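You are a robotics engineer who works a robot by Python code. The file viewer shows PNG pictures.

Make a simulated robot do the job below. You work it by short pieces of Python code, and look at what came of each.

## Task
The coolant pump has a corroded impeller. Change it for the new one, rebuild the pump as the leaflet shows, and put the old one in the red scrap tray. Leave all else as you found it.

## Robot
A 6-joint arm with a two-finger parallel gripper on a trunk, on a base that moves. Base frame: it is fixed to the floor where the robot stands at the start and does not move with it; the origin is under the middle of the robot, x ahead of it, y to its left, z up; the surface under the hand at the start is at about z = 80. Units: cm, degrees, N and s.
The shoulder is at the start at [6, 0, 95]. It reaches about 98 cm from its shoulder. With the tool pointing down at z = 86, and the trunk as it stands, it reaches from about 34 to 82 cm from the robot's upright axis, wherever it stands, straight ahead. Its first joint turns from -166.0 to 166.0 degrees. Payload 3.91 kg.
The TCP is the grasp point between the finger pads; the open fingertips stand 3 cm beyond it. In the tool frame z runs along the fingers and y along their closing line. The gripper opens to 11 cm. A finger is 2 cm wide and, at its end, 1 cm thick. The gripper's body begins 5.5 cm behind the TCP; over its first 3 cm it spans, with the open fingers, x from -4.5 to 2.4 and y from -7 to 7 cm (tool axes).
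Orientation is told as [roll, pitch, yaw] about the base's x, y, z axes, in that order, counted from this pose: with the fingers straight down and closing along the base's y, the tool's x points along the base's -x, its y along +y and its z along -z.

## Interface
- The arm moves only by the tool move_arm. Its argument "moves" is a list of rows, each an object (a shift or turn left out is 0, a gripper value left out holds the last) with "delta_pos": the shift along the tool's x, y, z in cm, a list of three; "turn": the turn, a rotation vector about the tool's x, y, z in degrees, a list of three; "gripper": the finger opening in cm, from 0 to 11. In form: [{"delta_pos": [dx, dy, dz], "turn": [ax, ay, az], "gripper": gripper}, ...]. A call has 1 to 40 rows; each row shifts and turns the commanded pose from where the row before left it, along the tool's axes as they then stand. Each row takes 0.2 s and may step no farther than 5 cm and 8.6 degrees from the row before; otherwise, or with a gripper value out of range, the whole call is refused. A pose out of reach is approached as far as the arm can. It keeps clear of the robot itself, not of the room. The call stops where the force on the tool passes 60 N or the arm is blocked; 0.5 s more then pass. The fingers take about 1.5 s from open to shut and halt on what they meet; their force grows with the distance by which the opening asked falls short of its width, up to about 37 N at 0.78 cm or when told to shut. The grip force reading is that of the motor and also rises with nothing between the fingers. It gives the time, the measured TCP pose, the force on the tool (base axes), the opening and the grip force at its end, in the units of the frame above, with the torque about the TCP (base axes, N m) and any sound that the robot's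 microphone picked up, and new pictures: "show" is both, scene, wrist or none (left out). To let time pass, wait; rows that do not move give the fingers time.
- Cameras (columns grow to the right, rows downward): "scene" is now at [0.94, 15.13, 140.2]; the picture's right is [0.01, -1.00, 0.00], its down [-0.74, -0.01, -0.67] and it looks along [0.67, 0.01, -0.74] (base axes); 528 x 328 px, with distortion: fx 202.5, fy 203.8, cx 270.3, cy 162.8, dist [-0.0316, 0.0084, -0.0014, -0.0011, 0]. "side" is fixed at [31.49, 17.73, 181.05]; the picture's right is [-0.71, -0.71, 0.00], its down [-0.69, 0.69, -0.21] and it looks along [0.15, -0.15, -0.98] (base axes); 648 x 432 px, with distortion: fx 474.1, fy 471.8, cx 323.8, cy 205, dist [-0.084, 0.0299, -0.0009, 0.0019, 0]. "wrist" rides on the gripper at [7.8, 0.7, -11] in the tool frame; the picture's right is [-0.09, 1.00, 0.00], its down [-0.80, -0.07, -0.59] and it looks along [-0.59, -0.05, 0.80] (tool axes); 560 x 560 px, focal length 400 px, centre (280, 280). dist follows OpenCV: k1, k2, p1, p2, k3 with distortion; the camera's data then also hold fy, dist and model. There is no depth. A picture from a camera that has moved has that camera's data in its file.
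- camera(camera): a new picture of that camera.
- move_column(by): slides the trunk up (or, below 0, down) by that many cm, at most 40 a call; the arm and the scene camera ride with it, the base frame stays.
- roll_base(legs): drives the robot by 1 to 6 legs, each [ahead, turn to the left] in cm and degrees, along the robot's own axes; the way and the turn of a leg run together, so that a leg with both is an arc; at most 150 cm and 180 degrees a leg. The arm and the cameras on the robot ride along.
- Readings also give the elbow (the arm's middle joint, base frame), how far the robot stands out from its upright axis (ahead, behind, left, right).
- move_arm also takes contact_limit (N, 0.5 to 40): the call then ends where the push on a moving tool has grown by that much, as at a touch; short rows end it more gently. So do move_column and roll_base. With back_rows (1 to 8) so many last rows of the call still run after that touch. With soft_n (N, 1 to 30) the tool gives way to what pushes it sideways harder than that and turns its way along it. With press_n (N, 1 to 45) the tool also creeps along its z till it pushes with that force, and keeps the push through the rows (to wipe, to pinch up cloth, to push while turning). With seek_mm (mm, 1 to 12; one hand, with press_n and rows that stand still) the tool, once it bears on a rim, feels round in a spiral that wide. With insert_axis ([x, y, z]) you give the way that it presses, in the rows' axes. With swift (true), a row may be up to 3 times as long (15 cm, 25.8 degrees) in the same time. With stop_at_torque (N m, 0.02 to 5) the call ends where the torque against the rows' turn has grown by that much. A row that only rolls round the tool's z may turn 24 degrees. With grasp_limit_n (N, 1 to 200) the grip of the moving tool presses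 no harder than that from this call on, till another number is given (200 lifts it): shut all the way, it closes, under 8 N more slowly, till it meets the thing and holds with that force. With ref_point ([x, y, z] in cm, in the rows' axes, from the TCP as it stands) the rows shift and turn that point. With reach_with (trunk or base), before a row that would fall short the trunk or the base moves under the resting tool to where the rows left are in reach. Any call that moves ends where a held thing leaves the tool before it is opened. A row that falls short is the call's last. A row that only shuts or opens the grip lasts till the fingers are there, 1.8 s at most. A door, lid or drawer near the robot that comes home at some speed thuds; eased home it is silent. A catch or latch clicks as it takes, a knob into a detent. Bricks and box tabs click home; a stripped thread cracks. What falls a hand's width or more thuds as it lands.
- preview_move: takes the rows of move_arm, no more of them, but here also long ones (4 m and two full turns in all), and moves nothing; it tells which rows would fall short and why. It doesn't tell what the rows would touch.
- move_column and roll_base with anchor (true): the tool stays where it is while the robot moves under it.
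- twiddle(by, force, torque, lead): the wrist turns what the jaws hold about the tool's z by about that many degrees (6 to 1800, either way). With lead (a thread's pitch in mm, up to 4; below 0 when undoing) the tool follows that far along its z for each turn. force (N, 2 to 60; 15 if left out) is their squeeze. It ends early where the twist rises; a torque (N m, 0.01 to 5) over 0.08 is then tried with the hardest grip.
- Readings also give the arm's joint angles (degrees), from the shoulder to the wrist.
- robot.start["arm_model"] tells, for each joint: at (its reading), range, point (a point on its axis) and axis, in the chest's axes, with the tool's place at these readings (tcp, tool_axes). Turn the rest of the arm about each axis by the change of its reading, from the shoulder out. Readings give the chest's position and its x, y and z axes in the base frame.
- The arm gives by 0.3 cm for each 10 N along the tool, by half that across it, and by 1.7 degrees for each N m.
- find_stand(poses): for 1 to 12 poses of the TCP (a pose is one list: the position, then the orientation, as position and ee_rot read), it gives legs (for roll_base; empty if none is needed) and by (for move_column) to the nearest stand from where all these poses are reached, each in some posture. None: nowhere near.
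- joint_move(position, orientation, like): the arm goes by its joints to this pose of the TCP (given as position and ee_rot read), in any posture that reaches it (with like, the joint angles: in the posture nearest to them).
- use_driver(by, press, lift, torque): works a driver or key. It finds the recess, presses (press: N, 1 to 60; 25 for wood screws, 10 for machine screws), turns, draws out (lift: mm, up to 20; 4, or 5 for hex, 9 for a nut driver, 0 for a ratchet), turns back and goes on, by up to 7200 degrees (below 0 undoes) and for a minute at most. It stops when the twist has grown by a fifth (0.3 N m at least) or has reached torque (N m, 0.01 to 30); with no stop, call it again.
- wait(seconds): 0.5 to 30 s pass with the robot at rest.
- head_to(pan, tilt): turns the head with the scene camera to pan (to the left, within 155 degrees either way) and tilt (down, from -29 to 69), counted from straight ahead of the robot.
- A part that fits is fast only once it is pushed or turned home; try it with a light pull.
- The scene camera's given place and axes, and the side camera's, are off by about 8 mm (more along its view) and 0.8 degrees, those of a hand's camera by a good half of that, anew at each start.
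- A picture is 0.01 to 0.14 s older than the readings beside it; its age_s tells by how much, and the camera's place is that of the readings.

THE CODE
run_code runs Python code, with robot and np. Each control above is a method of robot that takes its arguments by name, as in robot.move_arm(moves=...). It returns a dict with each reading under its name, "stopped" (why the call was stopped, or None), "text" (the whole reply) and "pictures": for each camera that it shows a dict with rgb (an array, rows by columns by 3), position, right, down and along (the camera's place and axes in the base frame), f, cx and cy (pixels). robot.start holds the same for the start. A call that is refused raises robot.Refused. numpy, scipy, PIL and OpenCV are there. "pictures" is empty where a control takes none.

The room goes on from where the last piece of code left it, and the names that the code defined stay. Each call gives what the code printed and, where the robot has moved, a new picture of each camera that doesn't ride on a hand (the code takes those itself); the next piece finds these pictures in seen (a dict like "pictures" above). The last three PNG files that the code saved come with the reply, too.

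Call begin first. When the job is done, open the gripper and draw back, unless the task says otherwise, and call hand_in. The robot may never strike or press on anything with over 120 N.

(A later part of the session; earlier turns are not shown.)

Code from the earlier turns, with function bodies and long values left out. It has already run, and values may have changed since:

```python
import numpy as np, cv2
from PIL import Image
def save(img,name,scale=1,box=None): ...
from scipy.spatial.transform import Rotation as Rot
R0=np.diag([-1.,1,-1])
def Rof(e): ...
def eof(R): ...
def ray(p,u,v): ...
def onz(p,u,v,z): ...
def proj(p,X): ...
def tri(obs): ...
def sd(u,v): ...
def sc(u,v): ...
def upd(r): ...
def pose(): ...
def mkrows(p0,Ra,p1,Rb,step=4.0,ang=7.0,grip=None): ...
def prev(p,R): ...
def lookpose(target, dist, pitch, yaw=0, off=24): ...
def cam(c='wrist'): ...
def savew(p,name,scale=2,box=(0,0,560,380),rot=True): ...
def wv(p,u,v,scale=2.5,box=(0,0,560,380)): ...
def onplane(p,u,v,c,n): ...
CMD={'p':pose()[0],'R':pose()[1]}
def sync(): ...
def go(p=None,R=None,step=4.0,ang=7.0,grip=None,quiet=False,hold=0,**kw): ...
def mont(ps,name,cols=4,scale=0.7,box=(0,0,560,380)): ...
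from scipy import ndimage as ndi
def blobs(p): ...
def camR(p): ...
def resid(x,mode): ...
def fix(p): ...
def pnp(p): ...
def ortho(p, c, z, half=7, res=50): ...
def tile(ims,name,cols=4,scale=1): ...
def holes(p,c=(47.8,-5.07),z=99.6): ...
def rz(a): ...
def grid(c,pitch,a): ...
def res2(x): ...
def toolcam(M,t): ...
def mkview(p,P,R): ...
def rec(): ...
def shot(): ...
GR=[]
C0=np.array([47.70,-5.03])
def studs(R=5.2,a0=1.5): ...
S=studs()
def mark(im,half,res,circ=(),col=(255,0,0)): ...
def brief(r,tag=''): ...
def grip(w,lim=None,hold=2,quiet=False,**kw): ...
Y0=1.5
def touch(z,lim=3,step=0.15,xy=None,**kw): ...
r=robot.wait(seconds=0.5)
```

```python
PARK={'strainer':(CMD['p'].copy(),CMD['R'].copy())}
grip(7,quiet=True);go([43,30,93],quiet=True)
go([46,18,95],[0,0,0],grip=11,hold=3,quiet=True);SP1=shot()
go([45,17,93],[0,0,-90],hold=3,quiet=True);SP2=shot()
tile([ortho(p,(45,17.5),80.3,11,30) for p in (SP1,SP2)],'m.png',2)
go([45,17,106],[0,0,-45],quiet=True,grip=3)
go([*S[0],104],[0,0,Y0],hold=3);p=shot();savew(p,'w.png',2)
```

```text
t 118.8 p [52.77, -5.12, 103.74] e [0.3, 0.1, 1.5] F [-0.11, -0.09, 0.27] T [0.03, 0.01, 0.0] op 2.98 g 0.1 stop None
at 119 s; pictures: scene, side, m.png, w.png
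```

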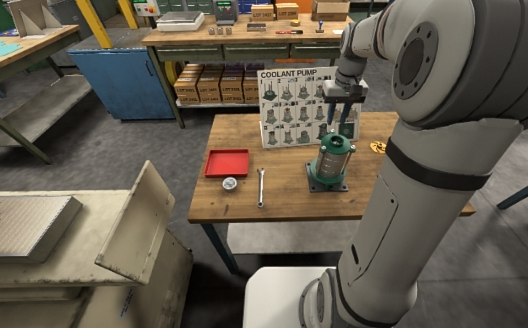

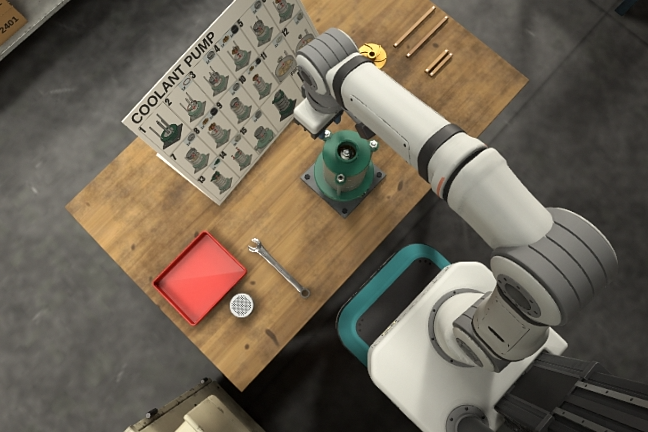

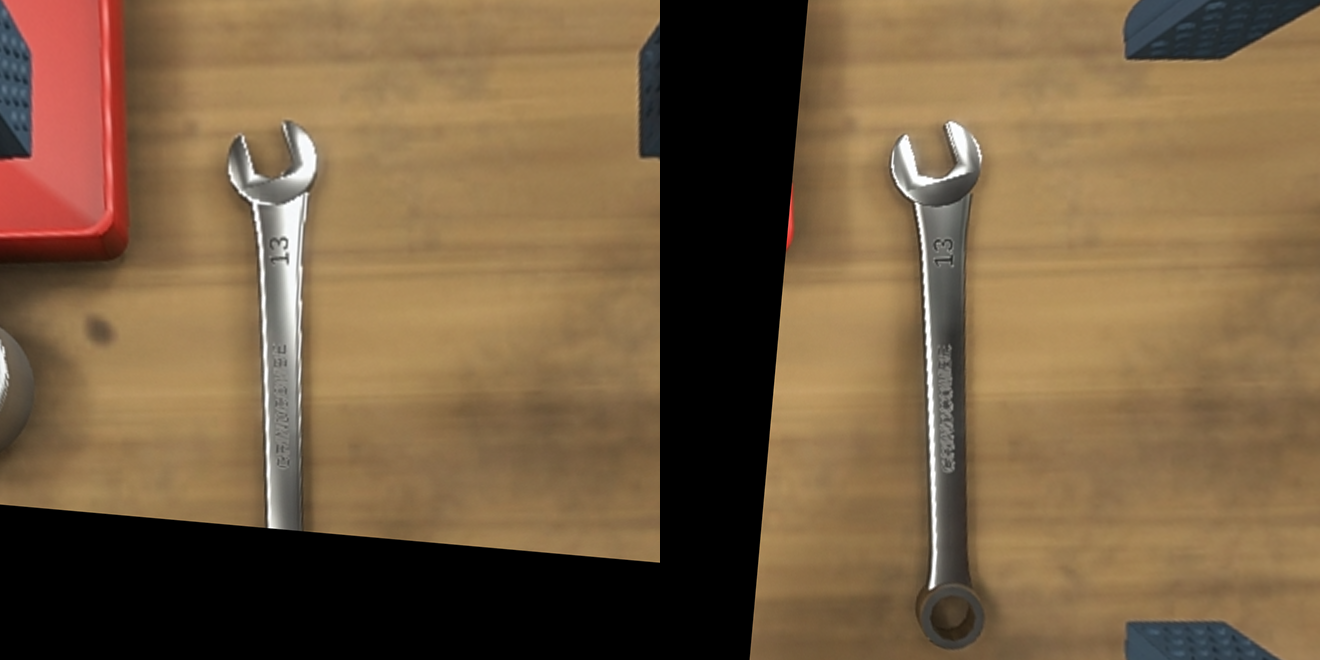

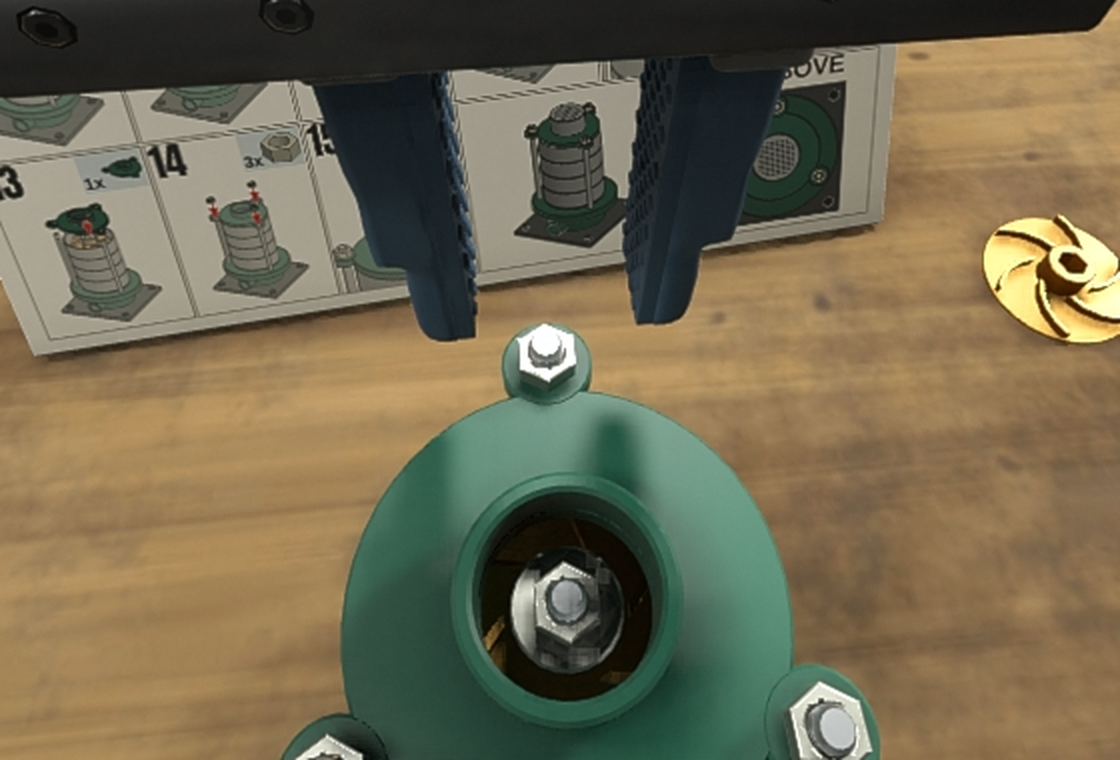

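```python
def contour(kind,r,ang=0,arc=None,n=72):
    if kind=='c':
        t=np.radians(np.linspace(*(arc or (0,360)),n,endpoint=False));N=np.c_[np.cos(t),np.sin(t)];return r*N,N
    P=[];N=[]   # hexagon, r = half across flats, ang = direction of a flat's normal
    for k in range(6):
        a=np.radians(ang+60*k);nn=np.array([np.cos(a),np.sin(a)]);tt=np.array([-nn[1],nn[0]])
        for u in np.linspace(-.45,.45,10): P.append(r*nn+u*r*tt);N.append(nn)
    return np.array(P),np.array(N)
def samp(p,X):
    if '_g' not in p: p['_g']=cv2.GaussianBlur(np.sqrt(p['rgb'].astype(np.float32))*16,(0,0),0.6)
    uv=(proj(p,X.reshape(-1,3))-.5).astype(np.float32)
    out=np.stack([ndi.map_coordinates(p['_g'][...,k],[uv[:,1],uv[:,0]],order=1,mode='nearest') for k in range(3)],-1)
    return out.reshape(*X.shape[:-1],3)
def escore(p,cs,z,P,N,d=0.035,pw=0.7):
    cs=np.atleast_2d(cs);Q=cs[:,None,:]+P[None];Z=np.full(Q.shape[:2]+(1,),z)
    a=samp(p,np.concatenate([Q+d*N,Z],2));b=samp(p,np.concatenate([Q-d*N,Z],2))
    return (np.linalg.norm(a-b,axis=2)**pw).mean(1)
def fit(p,c,shapes,search=0.4,angs=(0,)):
    # shapes: list of (kind,r,z,arc[,offset]); returns centre, angle, score
    best=(-1,None,None);c=np.array(c[:2],float)
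    def sc(cs,a):
        t=0
        for sh in shapes:
            P,N=contour(sh[0],sh[1],a,sh[3] if len(sh)>3 else None)
            if len(sh)>4:P=P+sh[4]
            t=t+escore(p,cs,sh[2],P,N)
        return t/len(shapes)
    g=np.arange(-search,search+1e-6,0.04);cs=c+np.array([(i,j) for i in g for j in g])
    for a in angs:
        v=sc(cs,a);k=v.argmax()
        if v[k]>best[0]:best=(v[k],cs[k],a)
    g=np.arange(-.05,.051,0.01);cs=best[1]+np.array([(i,j) for i in g for j in g])
    for a in (best[2]+np.arange(-4,4.1,1) if len(angs)>1 else angs):
        v=sc(cs,a);k=v.argmax()
        if v[k]>=best[0]:best=(v[k],cs[k],a)
    return best[1],best[2],best[0]
def overlay(p,items,scale=4,pad=25,rot=True):
    # items: list of (centre,shape,ang)
    L=[]
    for c,sh,a in items:
        P,_=contour(sh[0],sh[1],a,sh[3] if len(sh)>3 else None,48)
        if len(sh)>4:P=P+sh[4]
        L.append(proj(p,np.c_[P+np.array(c[:2]),np.full(len(P),sh[2])]))
    A=np.vstack(L);m=(A.min(0)+A.max(0))/2;h=int((A.max(0)-A.min(0)).max()/2+pad);x0,y0=int(m[0]-h),int(m[1]-h)
    n=scale if scale>20 else int(2*h*scale);sc_=n/(2*h)
    im=np.array(Image.fromarray(p['rgb']).crop((x0,y0,x0+2*h,y0+2*h)).resize((n,n),Image.BICUBIC))
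    for u,v in A: cv2.circle(im,(int(((u-x0)*sc_-.5)*16),int(((v-y0)*sc_-.5)*16)),20,(255,0,60),-1,cv2.LINE_AA,4)
    return im[::-1,::-1].copy() if rot else im
NUT=[('h',0.65,97.75),('c',0.3,98.4)]
for zz in (97.65,97.7,97.75,97.8,97.85):
    print(zz,np.mean([escore(GR[k],S[i],zz,*contour('h',0.65,91.5))[0] for k in range(13) for i in range(3)]))
for zz in (96.9,97,97.05,97.1,97.15,97.2):
    print(zz,[round(np.mean([escore(GR[k],C0,zz,*contour('c',rr))[0] for k in range(13)]),1) for rr in (4.35,4.4,4.45,4.5)],[round(np.mean([escore(GR[k],S[i],zz,*contour('c',rr))[0] for k in range(13) for i in range(3)]),1) for rr in (0.95,1,1.05,1.1)])
c,a,v=fit(p,S[0],NUT,angs=range(60,120,4));print(c,a,v,'tcp',p['P'],'delta',c-p['P'][:2])
save(overlay(p,[(c,sh,a) for sh in NUT],500),'o.png')
```

```text
97.65 15.565261
97.7 17.81246
97.75 19.346571
97.8 19.571194
97.85 18.441483
96.9 [np.float32(3.1), np.float32(4.7), np.float32(5.7), np.float32(7.0)] [np.float32(6.4), np.float32(7.1), np.float32(7.8), np.float32(8.1)]
97 [np.float32(2.7), np.float32(5.2), np.float32(6.9), np.float32(8.2)] [np.float32(6.2), np.float32(7.4), np.float32(8.6), np.float32(8.4)]
97.05 [np.float32(2.7), np.float32(5.8), np.float32(7.5), np.float32(8.6)] [np.float32(6.1), np.float32(7.5), np.float32(8.9), np.float32(8.7)]
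97.1 [np.float32(2.8), np.float32(6.5), np.float32(8.1), np.float32(8.8)] [np.float32(6.2), np.float32(7.5), np.float32(9.0), np.float32(8.9)]
97.15 [np.float32(3.2), np.float32(7.1), np.float32(8.4), np.float32(8.8)] [np.float32(6.2), np.float32(7.6), np.float32(8.8), np.float32(8.9)]
97.2 [np.float32(3.8), np.float32(7.6), np.float32(8.6), np.float32(8.3)] [np.float32(6.2), np.float32(7.7), np.float32(8.5), np.float32(8.5)]
[52.92 -4.87] 91.0 15.920746 tcp [ 52.84  -5.04 103.77] delta [0.07 0.16]
at 119 s; pictures: o.png
```

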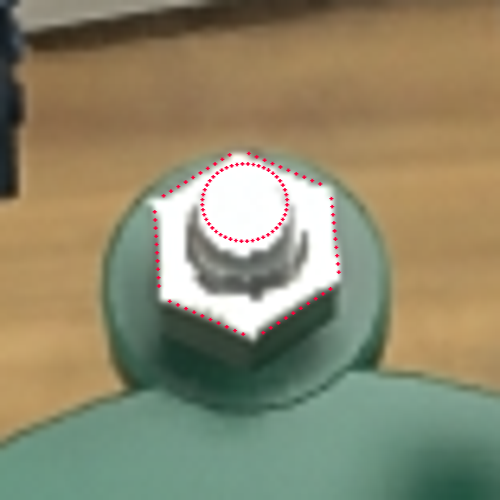

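```python
def blend(p=None,k=0.7):
    # pull my tracked commanded pose toward the measured one (only without load)
    if p is None: P,R=pose()
    else: P,R=p['P'],p['Rt']
    CMD['p']=CMD['p']+k*(P-CMD['p'])
    CMD['R']=Rot.from_rotvec(0.6*k*Rot.from_matrix(R@CMD['R'].T).as_rotvec()).as_matrix()@CMD['R']
def servo(c,shapes,z=None,R=None,angs=(0,),off=(0,0),n=3,tol=0.03,search=0.4,show=True):
    # bring tool point 'off' (tool x,y) over the fitted centre; afterwards the tracked xy is defined so that the feature sits at c
    c=np.array(c[:2],float)
    for i in range(n):
        p=shot();cc,a,v=fit(p,c,shapes,search,angs)
        zt=shapes[0][2];ax=p['Rt'][:,2];o=p['P']+p['Rt']@np.array([*off,3.0])
        d=cc-o[:2]
        print(' servo',i,'fit',cc,a,round(float(v),1),'d',d,'P',p['P'],eof(p['Rt']))
        if i==0:
            xy=CMD['p'][:2].copy();blend(p);CMD['p'][:2]=xy
        if (np.linalg.norm(d)<tol and i>0) or i==n-1:break
        t=CMD['p'].copy();t[:2]+=d
        if z is not None:t[2]=z
        go(t,R,hold=2,quiet=True)
    o=CMD['R']@np.array([*off,3.0]);CMD['p'][:2]=c-o[:2]-d
    if show: save(overlay(p,[(cc,sh,a) for sh in shapes],500),'o.png')
    return cc,a,p
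NUT=[('h',0.65,97.78),('c',0.3,98.4)]
blend(p);go([*S[0],102],[0,0,Y0],hold=2,grip=2.4)
cc,a,p=servo(S[0],NUT,102,[0,0,Y0],angs=range(60,120,4))
go([*S[0],100.25],step=0.5,contact_limit=4,hold=2)
p=shot();savew(p,'w.png',4,(160,100,400,330))
```

```text
t 119.6 p [52.86, -4.83, 102.01] e [0.3, 0.1, 1.5] F [0.17, -0.3, -0.15] T [0.02, 0.03, 0.01] op 2.41 g 0.1 stop None
 servo 0 fit [52.97 -4.87] 91.0 17.3 d [0.05 0.03] P [ 52.92  -4.92 102.  ] [0.25 0.09 1.49]
 servo 1 fit [53.04 -4.85] 92.0 16.8 d [0.02 0.02] P [ 53.03  -4.88 102.1 ] [0.24 0.09 1.5 ]
 t 121.7 p [53.01, -4.92, 100.28] e [0.3, 0.1, 1.5] F [-0.32, 0.02, -0.13] T [0.0, 0.01, 0.02] op 2.41 g 0.1 stop None
at 122 s; pictures: scene, side, o.png, w.png
```

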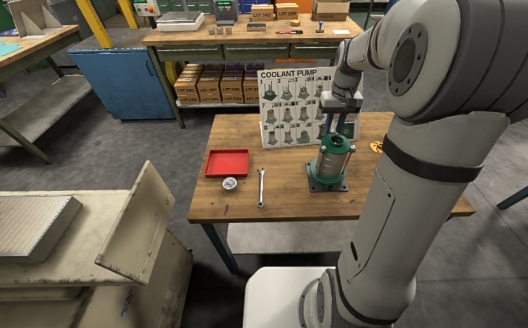

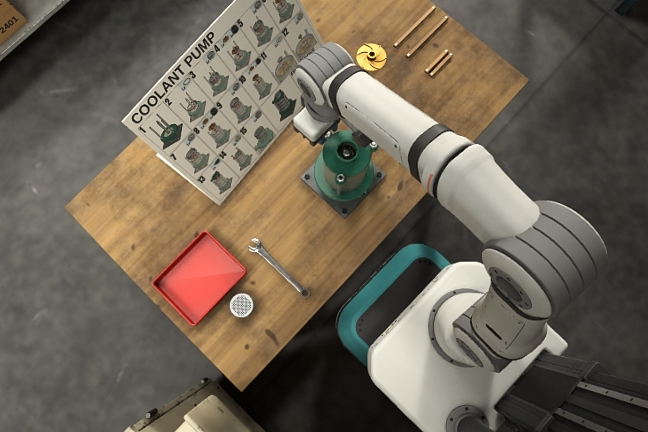

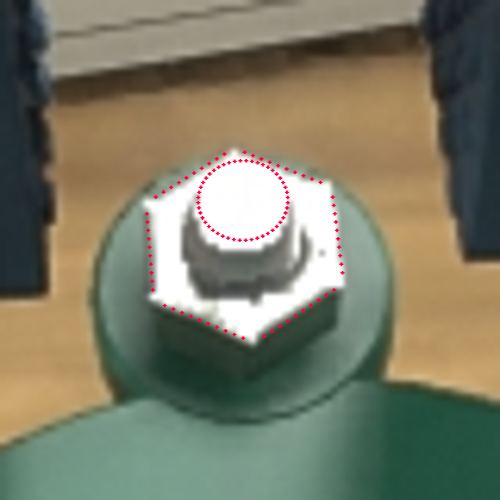

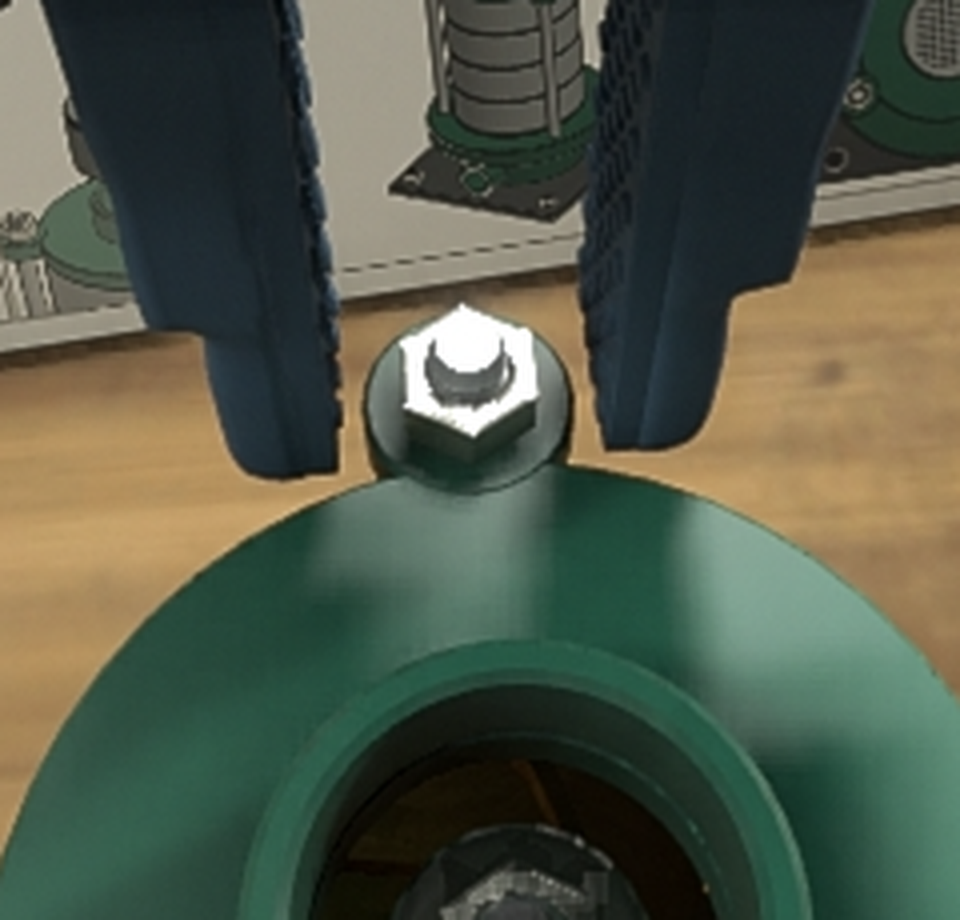

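```python
grip(0,200,hold=3)
for d in (2,4,7,10,15):
    r=go(None,[0,0,Y0+d],hold=3)
    if abs(r['wrist_torque'][2])>0.6:break
p=shot();savew(p,'w.png',4,(160,100,400,330))
cc,a,v=fit(p,S[0],NUT,angs=range(60,120,4));print(cc,a,v)
```

```text
grip t 123.1 p [53.01, -4.86, 100.44] e [-0.2, 0.0, 1.5] F [0.01, -0.25, 1.13] T [0.11, 0.0, 0.0] op 1.2 g 37.3 stop None
 t 124.0 p [53.01, -4.85, 100.44] e [-0.2, 0.0, 3.6] F [0.11, -0.54, 0.69] T [0.03, 0.05, -0.05] op 1.2 g 37.2 stop None
 t 124.9 p [53.02, -4.85, 100.44] e [-0.2, 0.2, 5.5] F [-0.41, -0.07, 0.7] T [-0.09, -0.01, 0.01] op 1.2 g 36.7 stop None
 t 125.8 p [53.0, -4.84, 100.44] e [-0.1, -0.3, 8.5] F [2.43, 0.45, 2.72] T [-0.06, -0.1, -0.03] op 1.2 g 37.1 stop None
 t 126.7 p [52.99, -4.84, 100.44] e [-0.1, -0.3, 11.6] F [-0.35, 0.47, 3.04] T [-0.02, 0.04, -0.05] op 1.2 g 37.2 stop None
 t 127.6 p [52.99, -4.83, 100.44] e [0.0, -0.3, 16.5] F [0.1, 0.61, 2.82] T [0.07, 0.07, -0.03] op 1.2 g 36.7 stop None
[52.98 -4.78] 106.0 19.323462
at 128 s; pictures: scene, side, w.png
```

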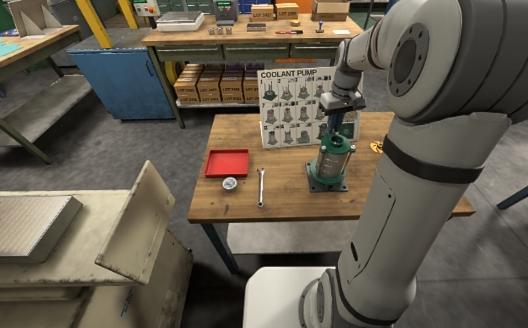

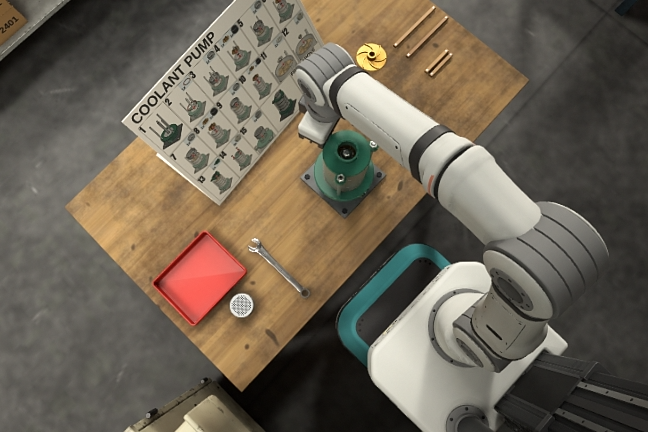

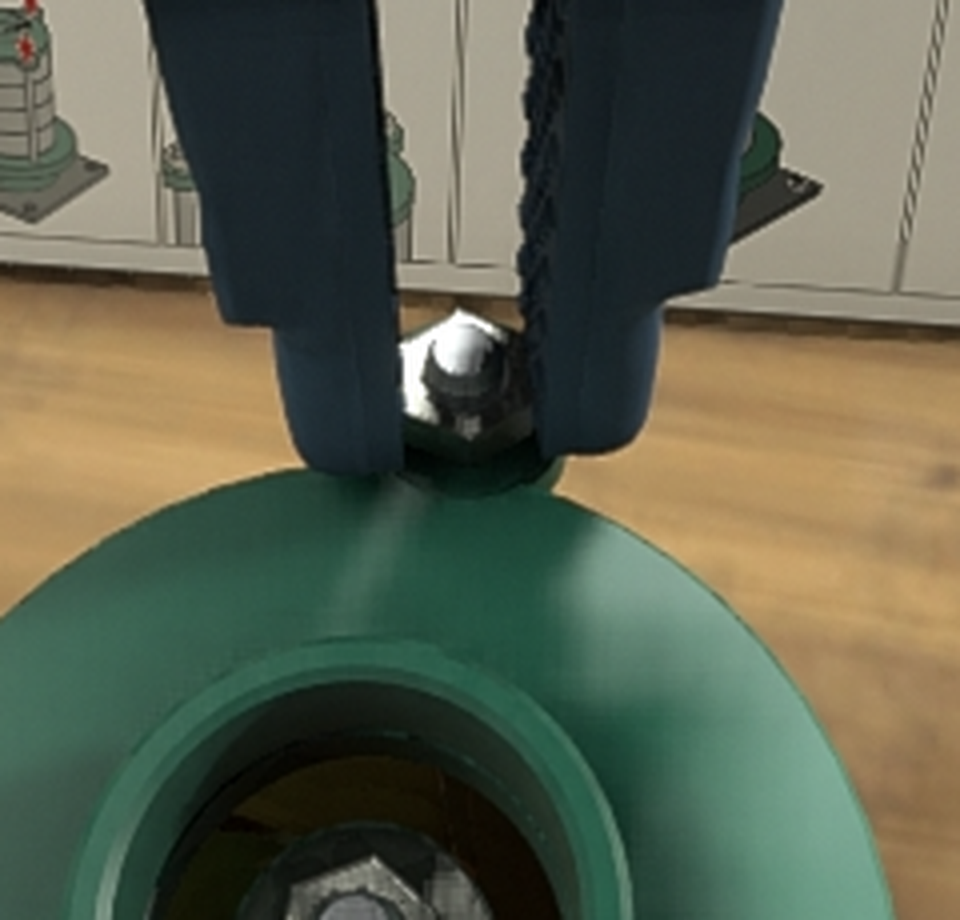

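```python
def twid(**kw):
    r=upd(robot.twiddle(**kw));brief(r,'twiddle');return r
r=twid(by=-720,force=20,lead=-1.25)
sync();p=shot();savew(p,'w.png',4,(160,100,400,330))
```

```text
twiddle t 183.2 p [52.92, -5.02, 100.66] e [0.2, -0.7, 16.1] F [0.04, 0.01, -0.28] T [0.0, 0.02, -0.02] op 2.11 g 0.0 stop None
   >> fingers rolled: -720.0
   >> strokes: 6
at 183 s; pictures: scene, side, w.png
```

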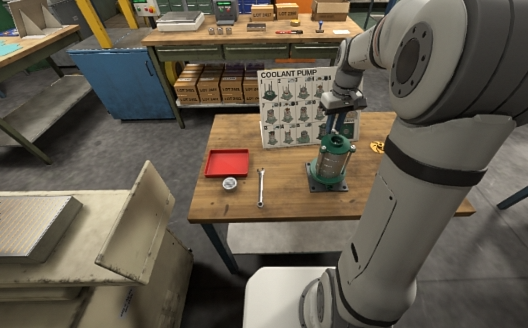

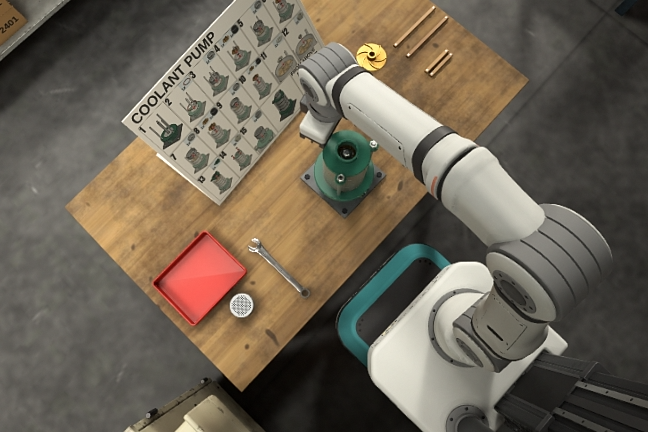

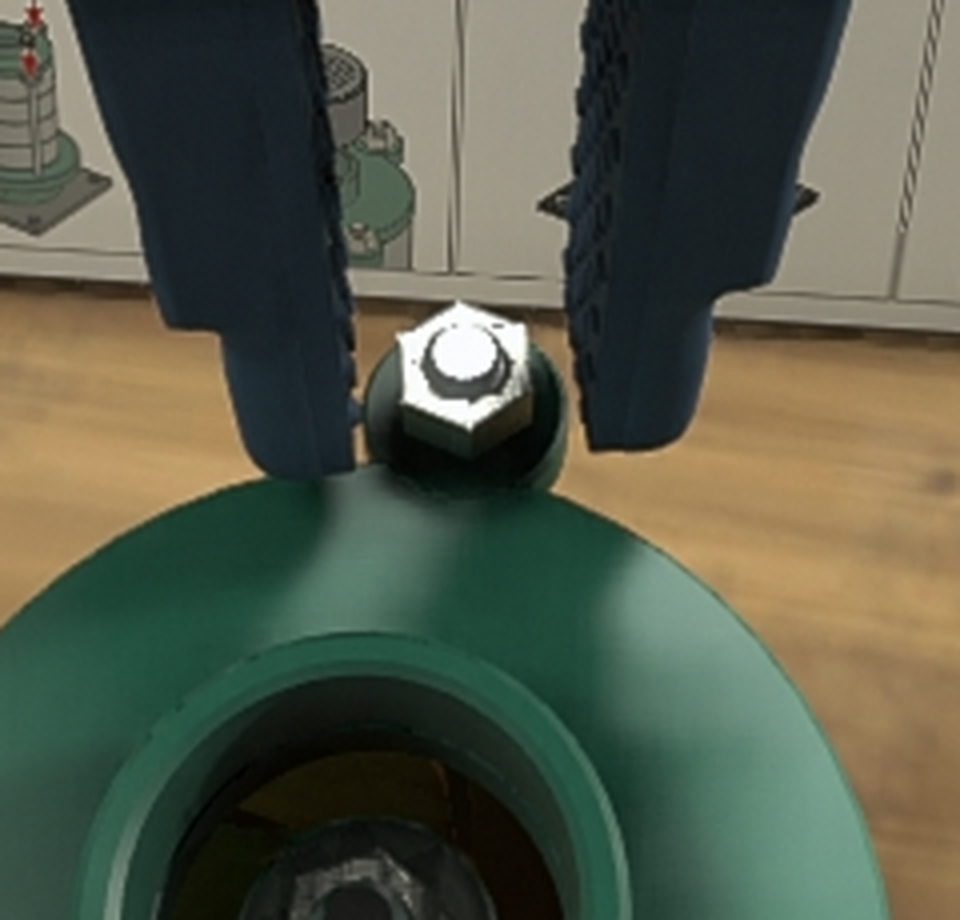

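```python
r=twid(by=-1800,force=20,lead=-1.25)
sync();p=shot();savew(p,'w.png',4,(160,100,400,330))
```

```text
twiddle t 238.8 p [53.0, -4.95, 101.45] e [-1.1, 0.0, 145.8] F [-0.9, 0.1, 0.0] T [-0.02, -0.02, -0.01] op 1.25 g 17.4 stop it has come off its thread and is still held
   >> fingers rolled: -850.0
   >> strokes: 6
   >> stopped: it has come off its thread and is still held
at 239 s; pictures: scene, side, w.png
```

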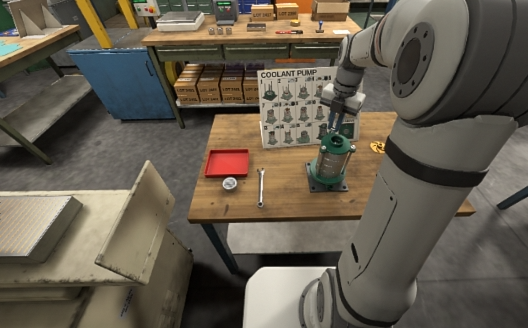

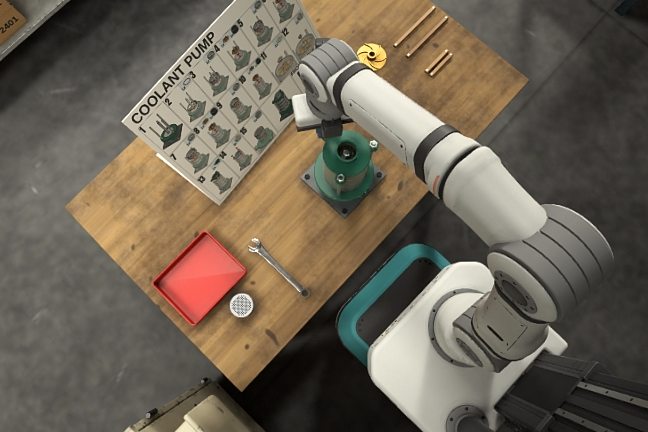

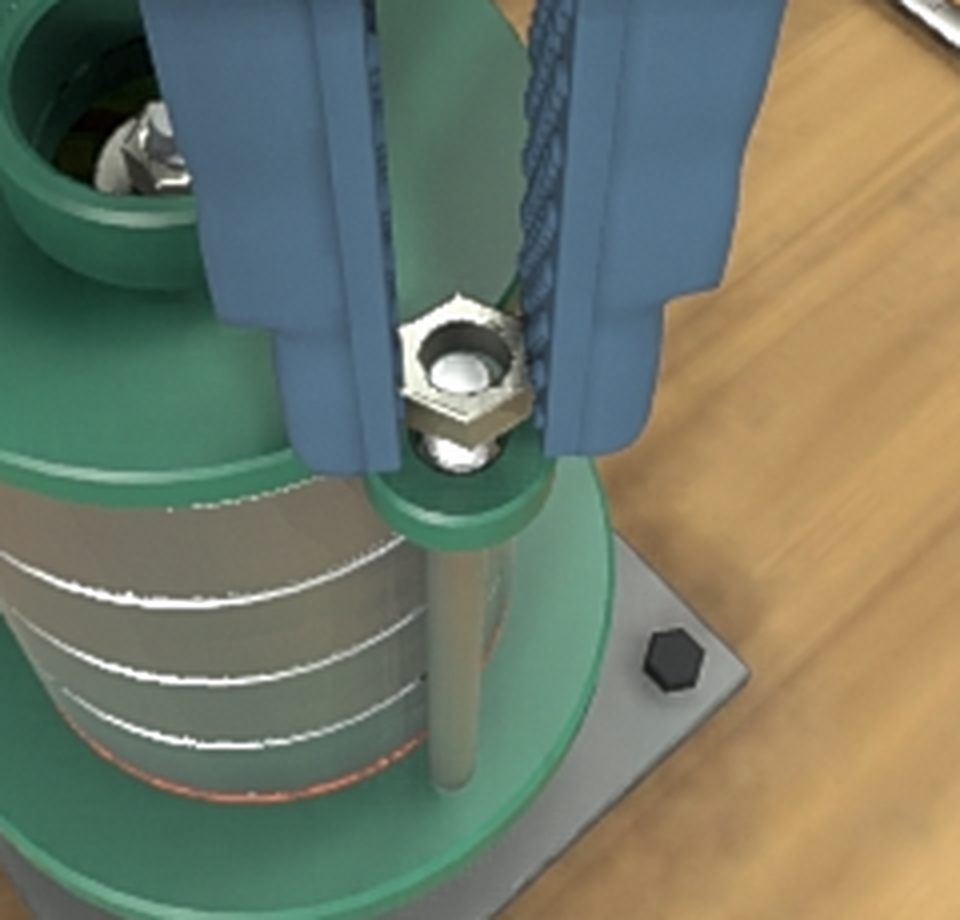

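```python
def inhand(p): return mkview(p,np.zeros(3),R0)   # frame: hand at origin pointing down, yaw 0
def fitz(p,c,mk,zs,search=0.3,angs=(0,)):
    res=[(fit(p,c,mk(z),search,angs),z) for z in zs];(cc,a,v),z=max(res,key=lambda t:t[0][2]);return cc,z,a,v
def up(dz,**kw):
    return go(CMD['p']+[0,0,dz],**kw)
up(1.0,step=0.25,contact_limit=5,quiet=True);up(3,quiet=True)
go(None,[0,0,Y0],quiet=True,hold=2);p=shot();blend(p)
print(fitz(inhand(p),(0,0),lambda z:[('h',0.65,z),('c',0.4,z)],np.arange(-2.9,-2.2,0.1),angs=range(82,99,4)))
go([58,-18,104],quiet=True);go([58,-18,85],[0,0,Y0],hold=2);blend()
r=touch(82.5);savew(shot(),'w.png',4,(160,100,400,330))
```

```text
(array([ 0.12, -0.  ]), np.float64(-2.6999999999999997), np.float64(90.0), np.float32(25.614388))
 t 248.1 p [57.88, -18.0, 84.76] e [-0.3, 0.1, 1.7] F [0.39, -0.01, -0.73] T [-0.02, -0.01, 0.02] op 1.22 g 36.8 stop None
 t 251.4 p [57.99, -17.92, 83.25] e [0.1, 0.0, 1.7] F [-0.3, 0.1, 1.2] T [0.0, -0.01, 0.01] op 1.22 g 36.9 stop stopped in row 14: the force on the tool changed by as much as was asked; the commanded pose now lies on the row's line, as far along as the tool got
   >> stopped in row 14: the force on the tool changed by as much as was asked; the commanded pose now lies on the row's line, as far along as the tool got
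at 251 s; pictures: scene, side, w.png
```

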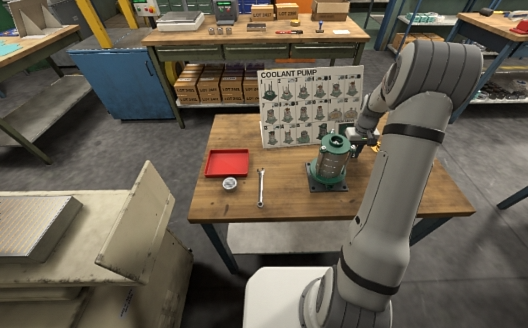

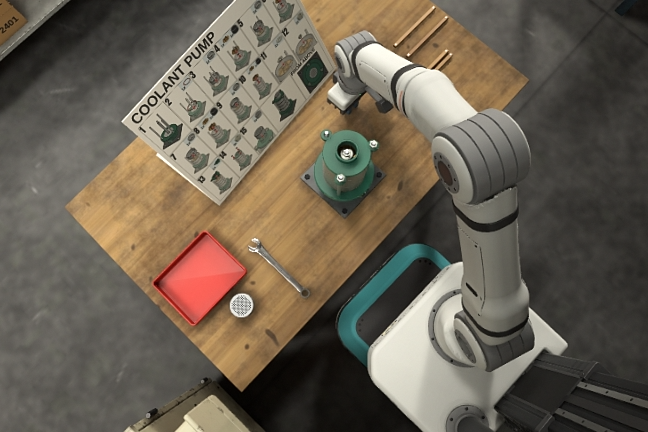

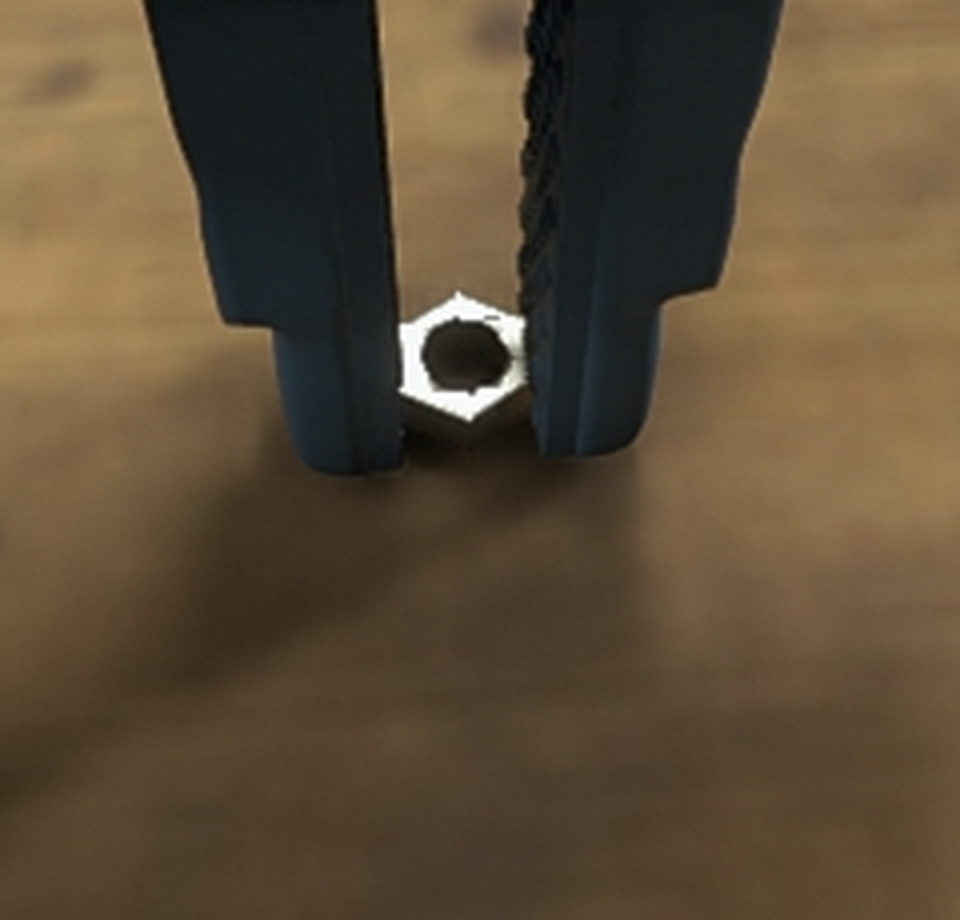

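```python
PARK['nut0']=(CMD['p'].copy(),CMD['R'].copy())
grip(2.4,quiet=True);up(3,quiet=True,hold=1);savew(shot(),'w0.png',3,(160,50,400,330))
go([58,-18,104],quiet=True)
def tonut(i,yaw=Y0):
    go([*S[i],104],[0,0,yaw],quiet=True,hold=1,grip=2.4);blend()
    go([*S[i],102],[0,0,yaw],hold=2,quiet=True)
    cc,a,p=servo(S[i],NUT,102,[0,0,yaw],angs=range(60,120,4))
    y=yaw+((a-90-yaw+30)%60-30)
    go([*S[i],100.25],[0,0,y],step=0.5,contact_limit=4,hold=2)
    return y
def feel(y,i):
    grip(0,200,hold=3)
    for d in (2,4,7,10,15):
        r=go(None,[0,0,y+d],hold=3)
        if abs(r['wrist_torque'][2])>0.6:break
    p=shot();savew(p,'w.png',4,(160,100,400,330))
    print(fit(p,S[i],NUT,angs=range(60,120,4)))
y=tonut(1);feel(y,1)
```

```text
servo 0 fit [45.03 -0.61] 91.0 17.1 d [-0.14  0.03] P [ 45.18  -0.65 102.05] [0.17 0.07 1.68]
 servo 1 fit [44.98 -0.57] 92.0 18.2 d [-0.07 -0.08] P [ 45.06  -0.5  101.96] [0.17 0.06 1.71]
 servo 2 fit [44.97 -0.65] 91.0 16.6 d [-0.07  0.03] P [ 45.05  -0.69 101.97] [0.2  0.12 1.7 ]
 t 260.1 p [44.97, -0.55, 100.26] e [0.2, 0.2, 1.2] F [0.26, 0.17, 0.12] T [-0.04, -0.05, 0.01] op 2.42 g 0.2 stop None
grip t 261.4 p [44.97, -0.67, 100.24] e [0.0, 0.2, 0.6] F [-0.1, -1.98, 0.49] T [-0.09, 0.03, -0.03] op 1.21 g 37.2 stop None
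 t 262.3 p [44.97, -0.66, 100.24] e [-0.1, 0.0, 2.6] F [-0.05, -2.79, 0.61] T [-0.04, 0.04, -0.02] op 1.21 g 37.3 stop None
 t 263.2 p [44.94, -0.65, 100.24] e [-0.3, -0.4, 4.6] F [-0.15, -3.01, 2.67] T [-0.04, 0.02, -0.04] op 1.21 g 36.9 stop None
 t 264.1 p [44.96, -0.66, 100.24] e [0.0, 0.0, 7.6] F [-0.31, -2.92, 2.92] T [-0.07, 0.1, -0.05] op 1.21 g 36.7 stop None
 t 265.0 p [44.96, -0.65, 100.24] e [-0.3, 0.0, 10.5] F [-0.29, -3.33, 2.99] T [-0.04, 0.05, 0.01] op 1.21 g 37.1 stop None
 t 265.9 p [44.95, -0.66, 100.23] e [-0.2, -0.1, 15.8] F [-0.07, -1.3, 2.19] T [-0.02, 0.09, -0.05] op 1.21 g 37.6 stop None
(array([44.97, -0.66]), np.float64(102.0), np.float32(17.126842))
at 266 s; pictures: scene, side, w0.png, o.png, w.png
```

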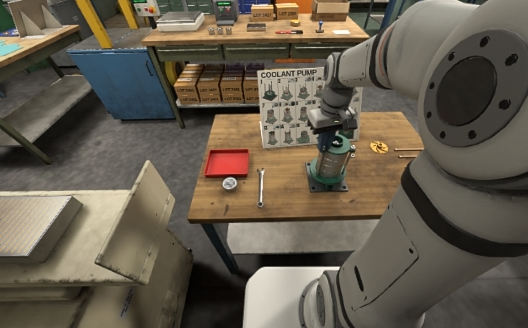

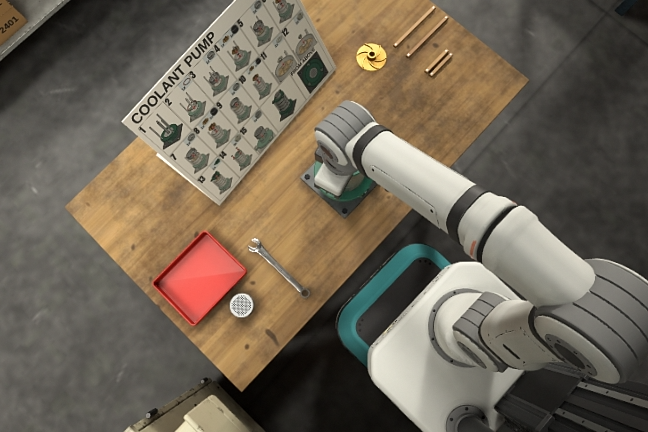

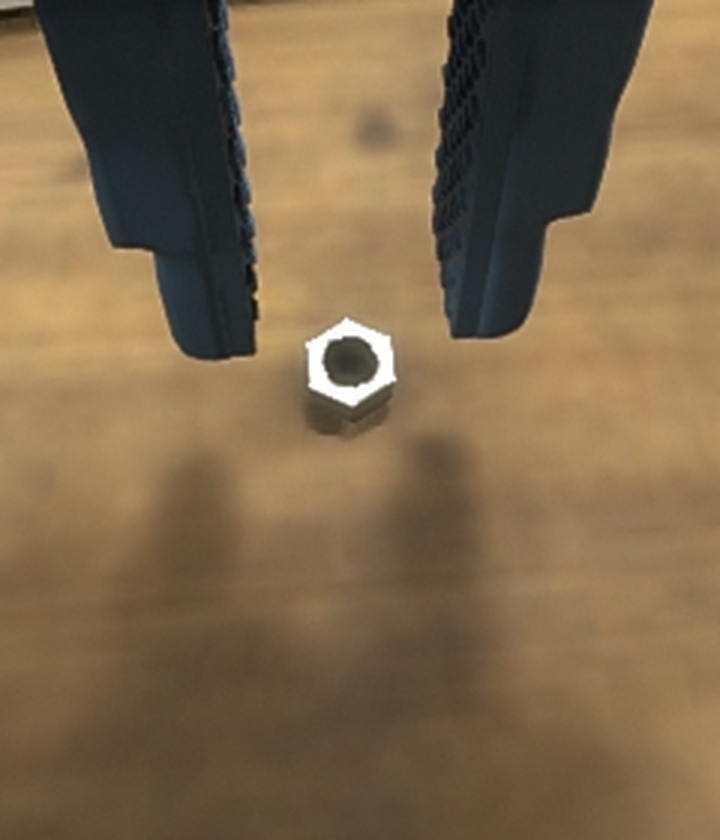

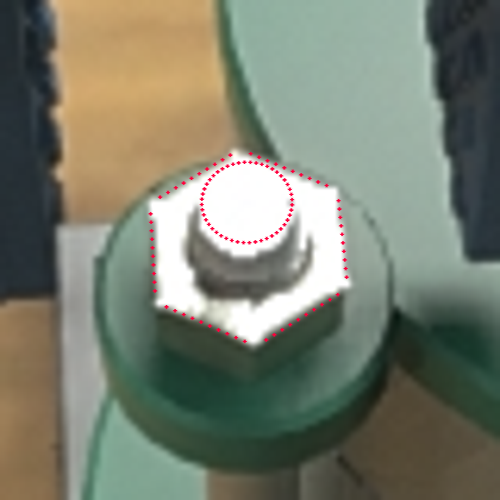

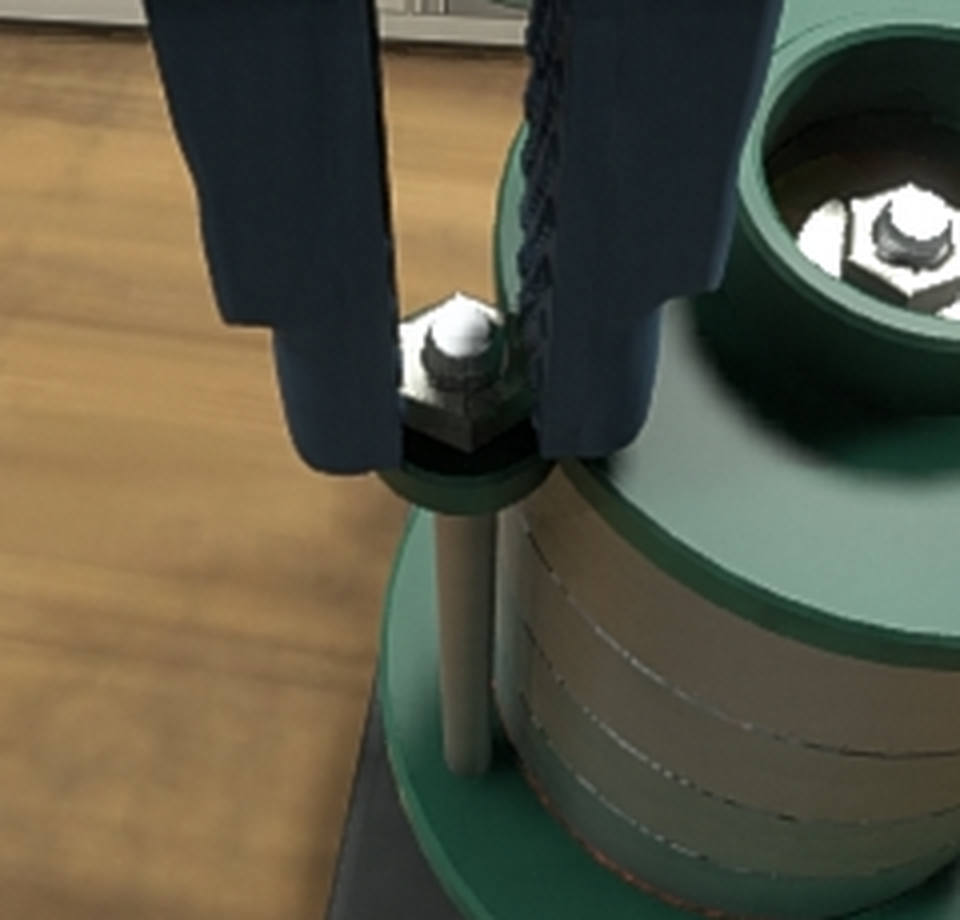

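```python
r=twid(by=-1800,force=20,lead=-1.25)
sync();p=shot();savew(p,'w.png',4,(160,100,400,330))
```

```text
twiddle t 334.9 p [44.98, -0.61, 100.61] e [0.4, 0.0, 146.1] F [-0.01, 0.11, 0.07] T [0.05, 0.01, 0.05] op 2.14 g 0.0 stop None
   >> fingers rolled: -1030.0
   >> strokes: 7
at 335 s; pictures: scene, side, w.png
```

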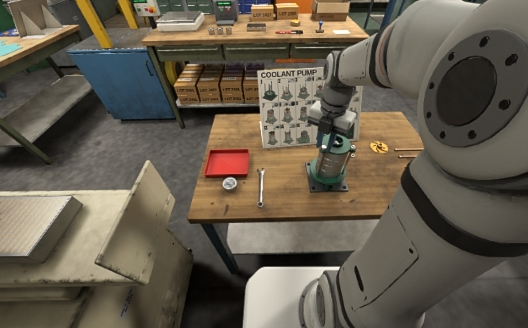

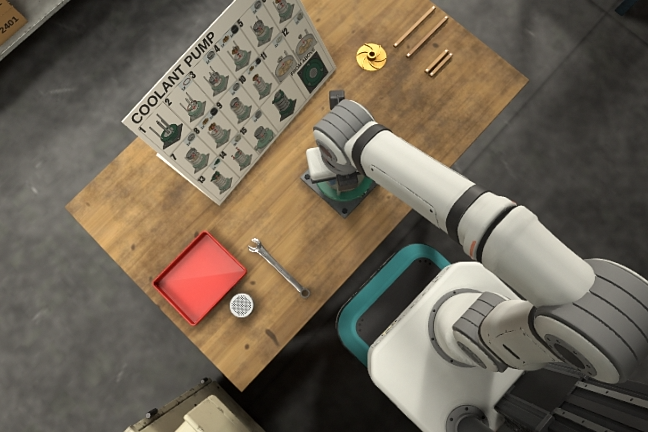

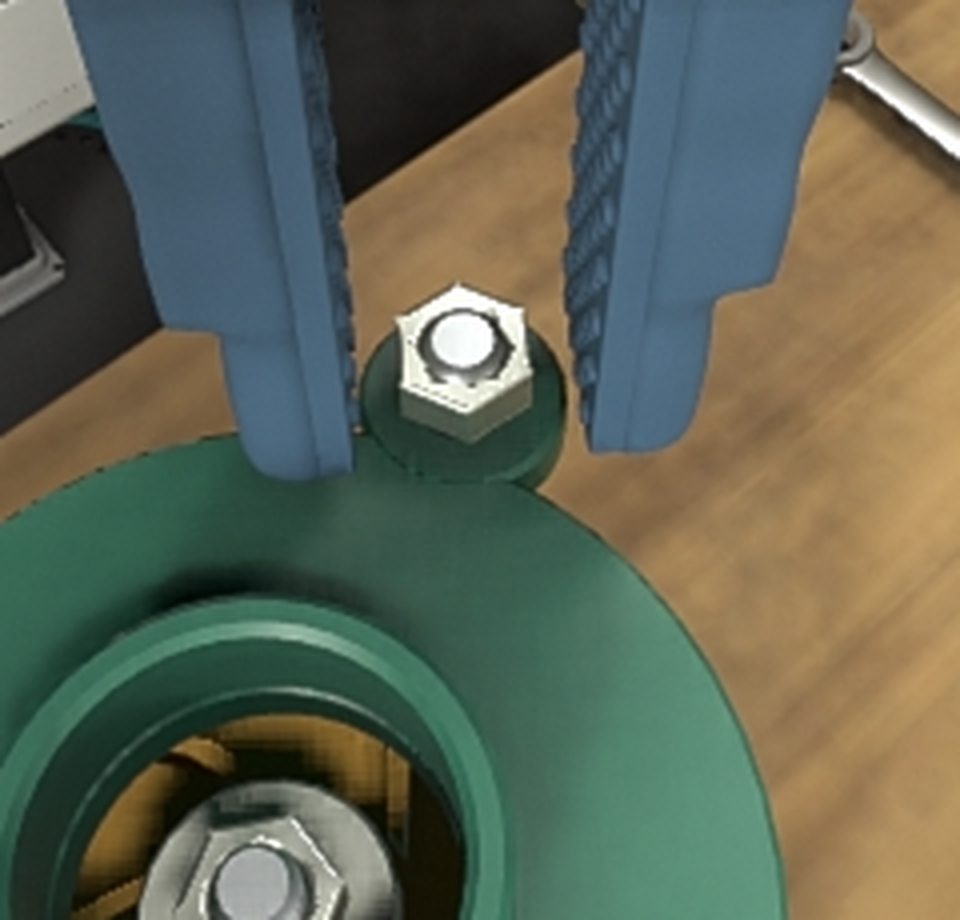

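```python
def roll(d,**kw):
    # turn about the vertical by d degrees (counter-clockwise from above positive)
    return go(None,rz(d)@CMD['R'],**kw)
roll(-120,quiet=True)
r=twid(by=-1080,force=20,lead=-1.25)
sync();p=shot();savew(p,'w.png',4,(160,100,400,330))
```

```text
twiddle t 370.4 p [44.94, -0.53, 101.31] e [0.0, -0.2, 146.2] F [0.2, 0.7, -0.2] T [0.0, 0.02, 0.0] op 1.22 g 18.3 stop it has come off its thread and is still held
   >> fingers rolled: -480.0
   >> strokes: 4
   >> stopped: it has come off its thread and is still held
at 370 s; pictures: scene, side, w.png
```

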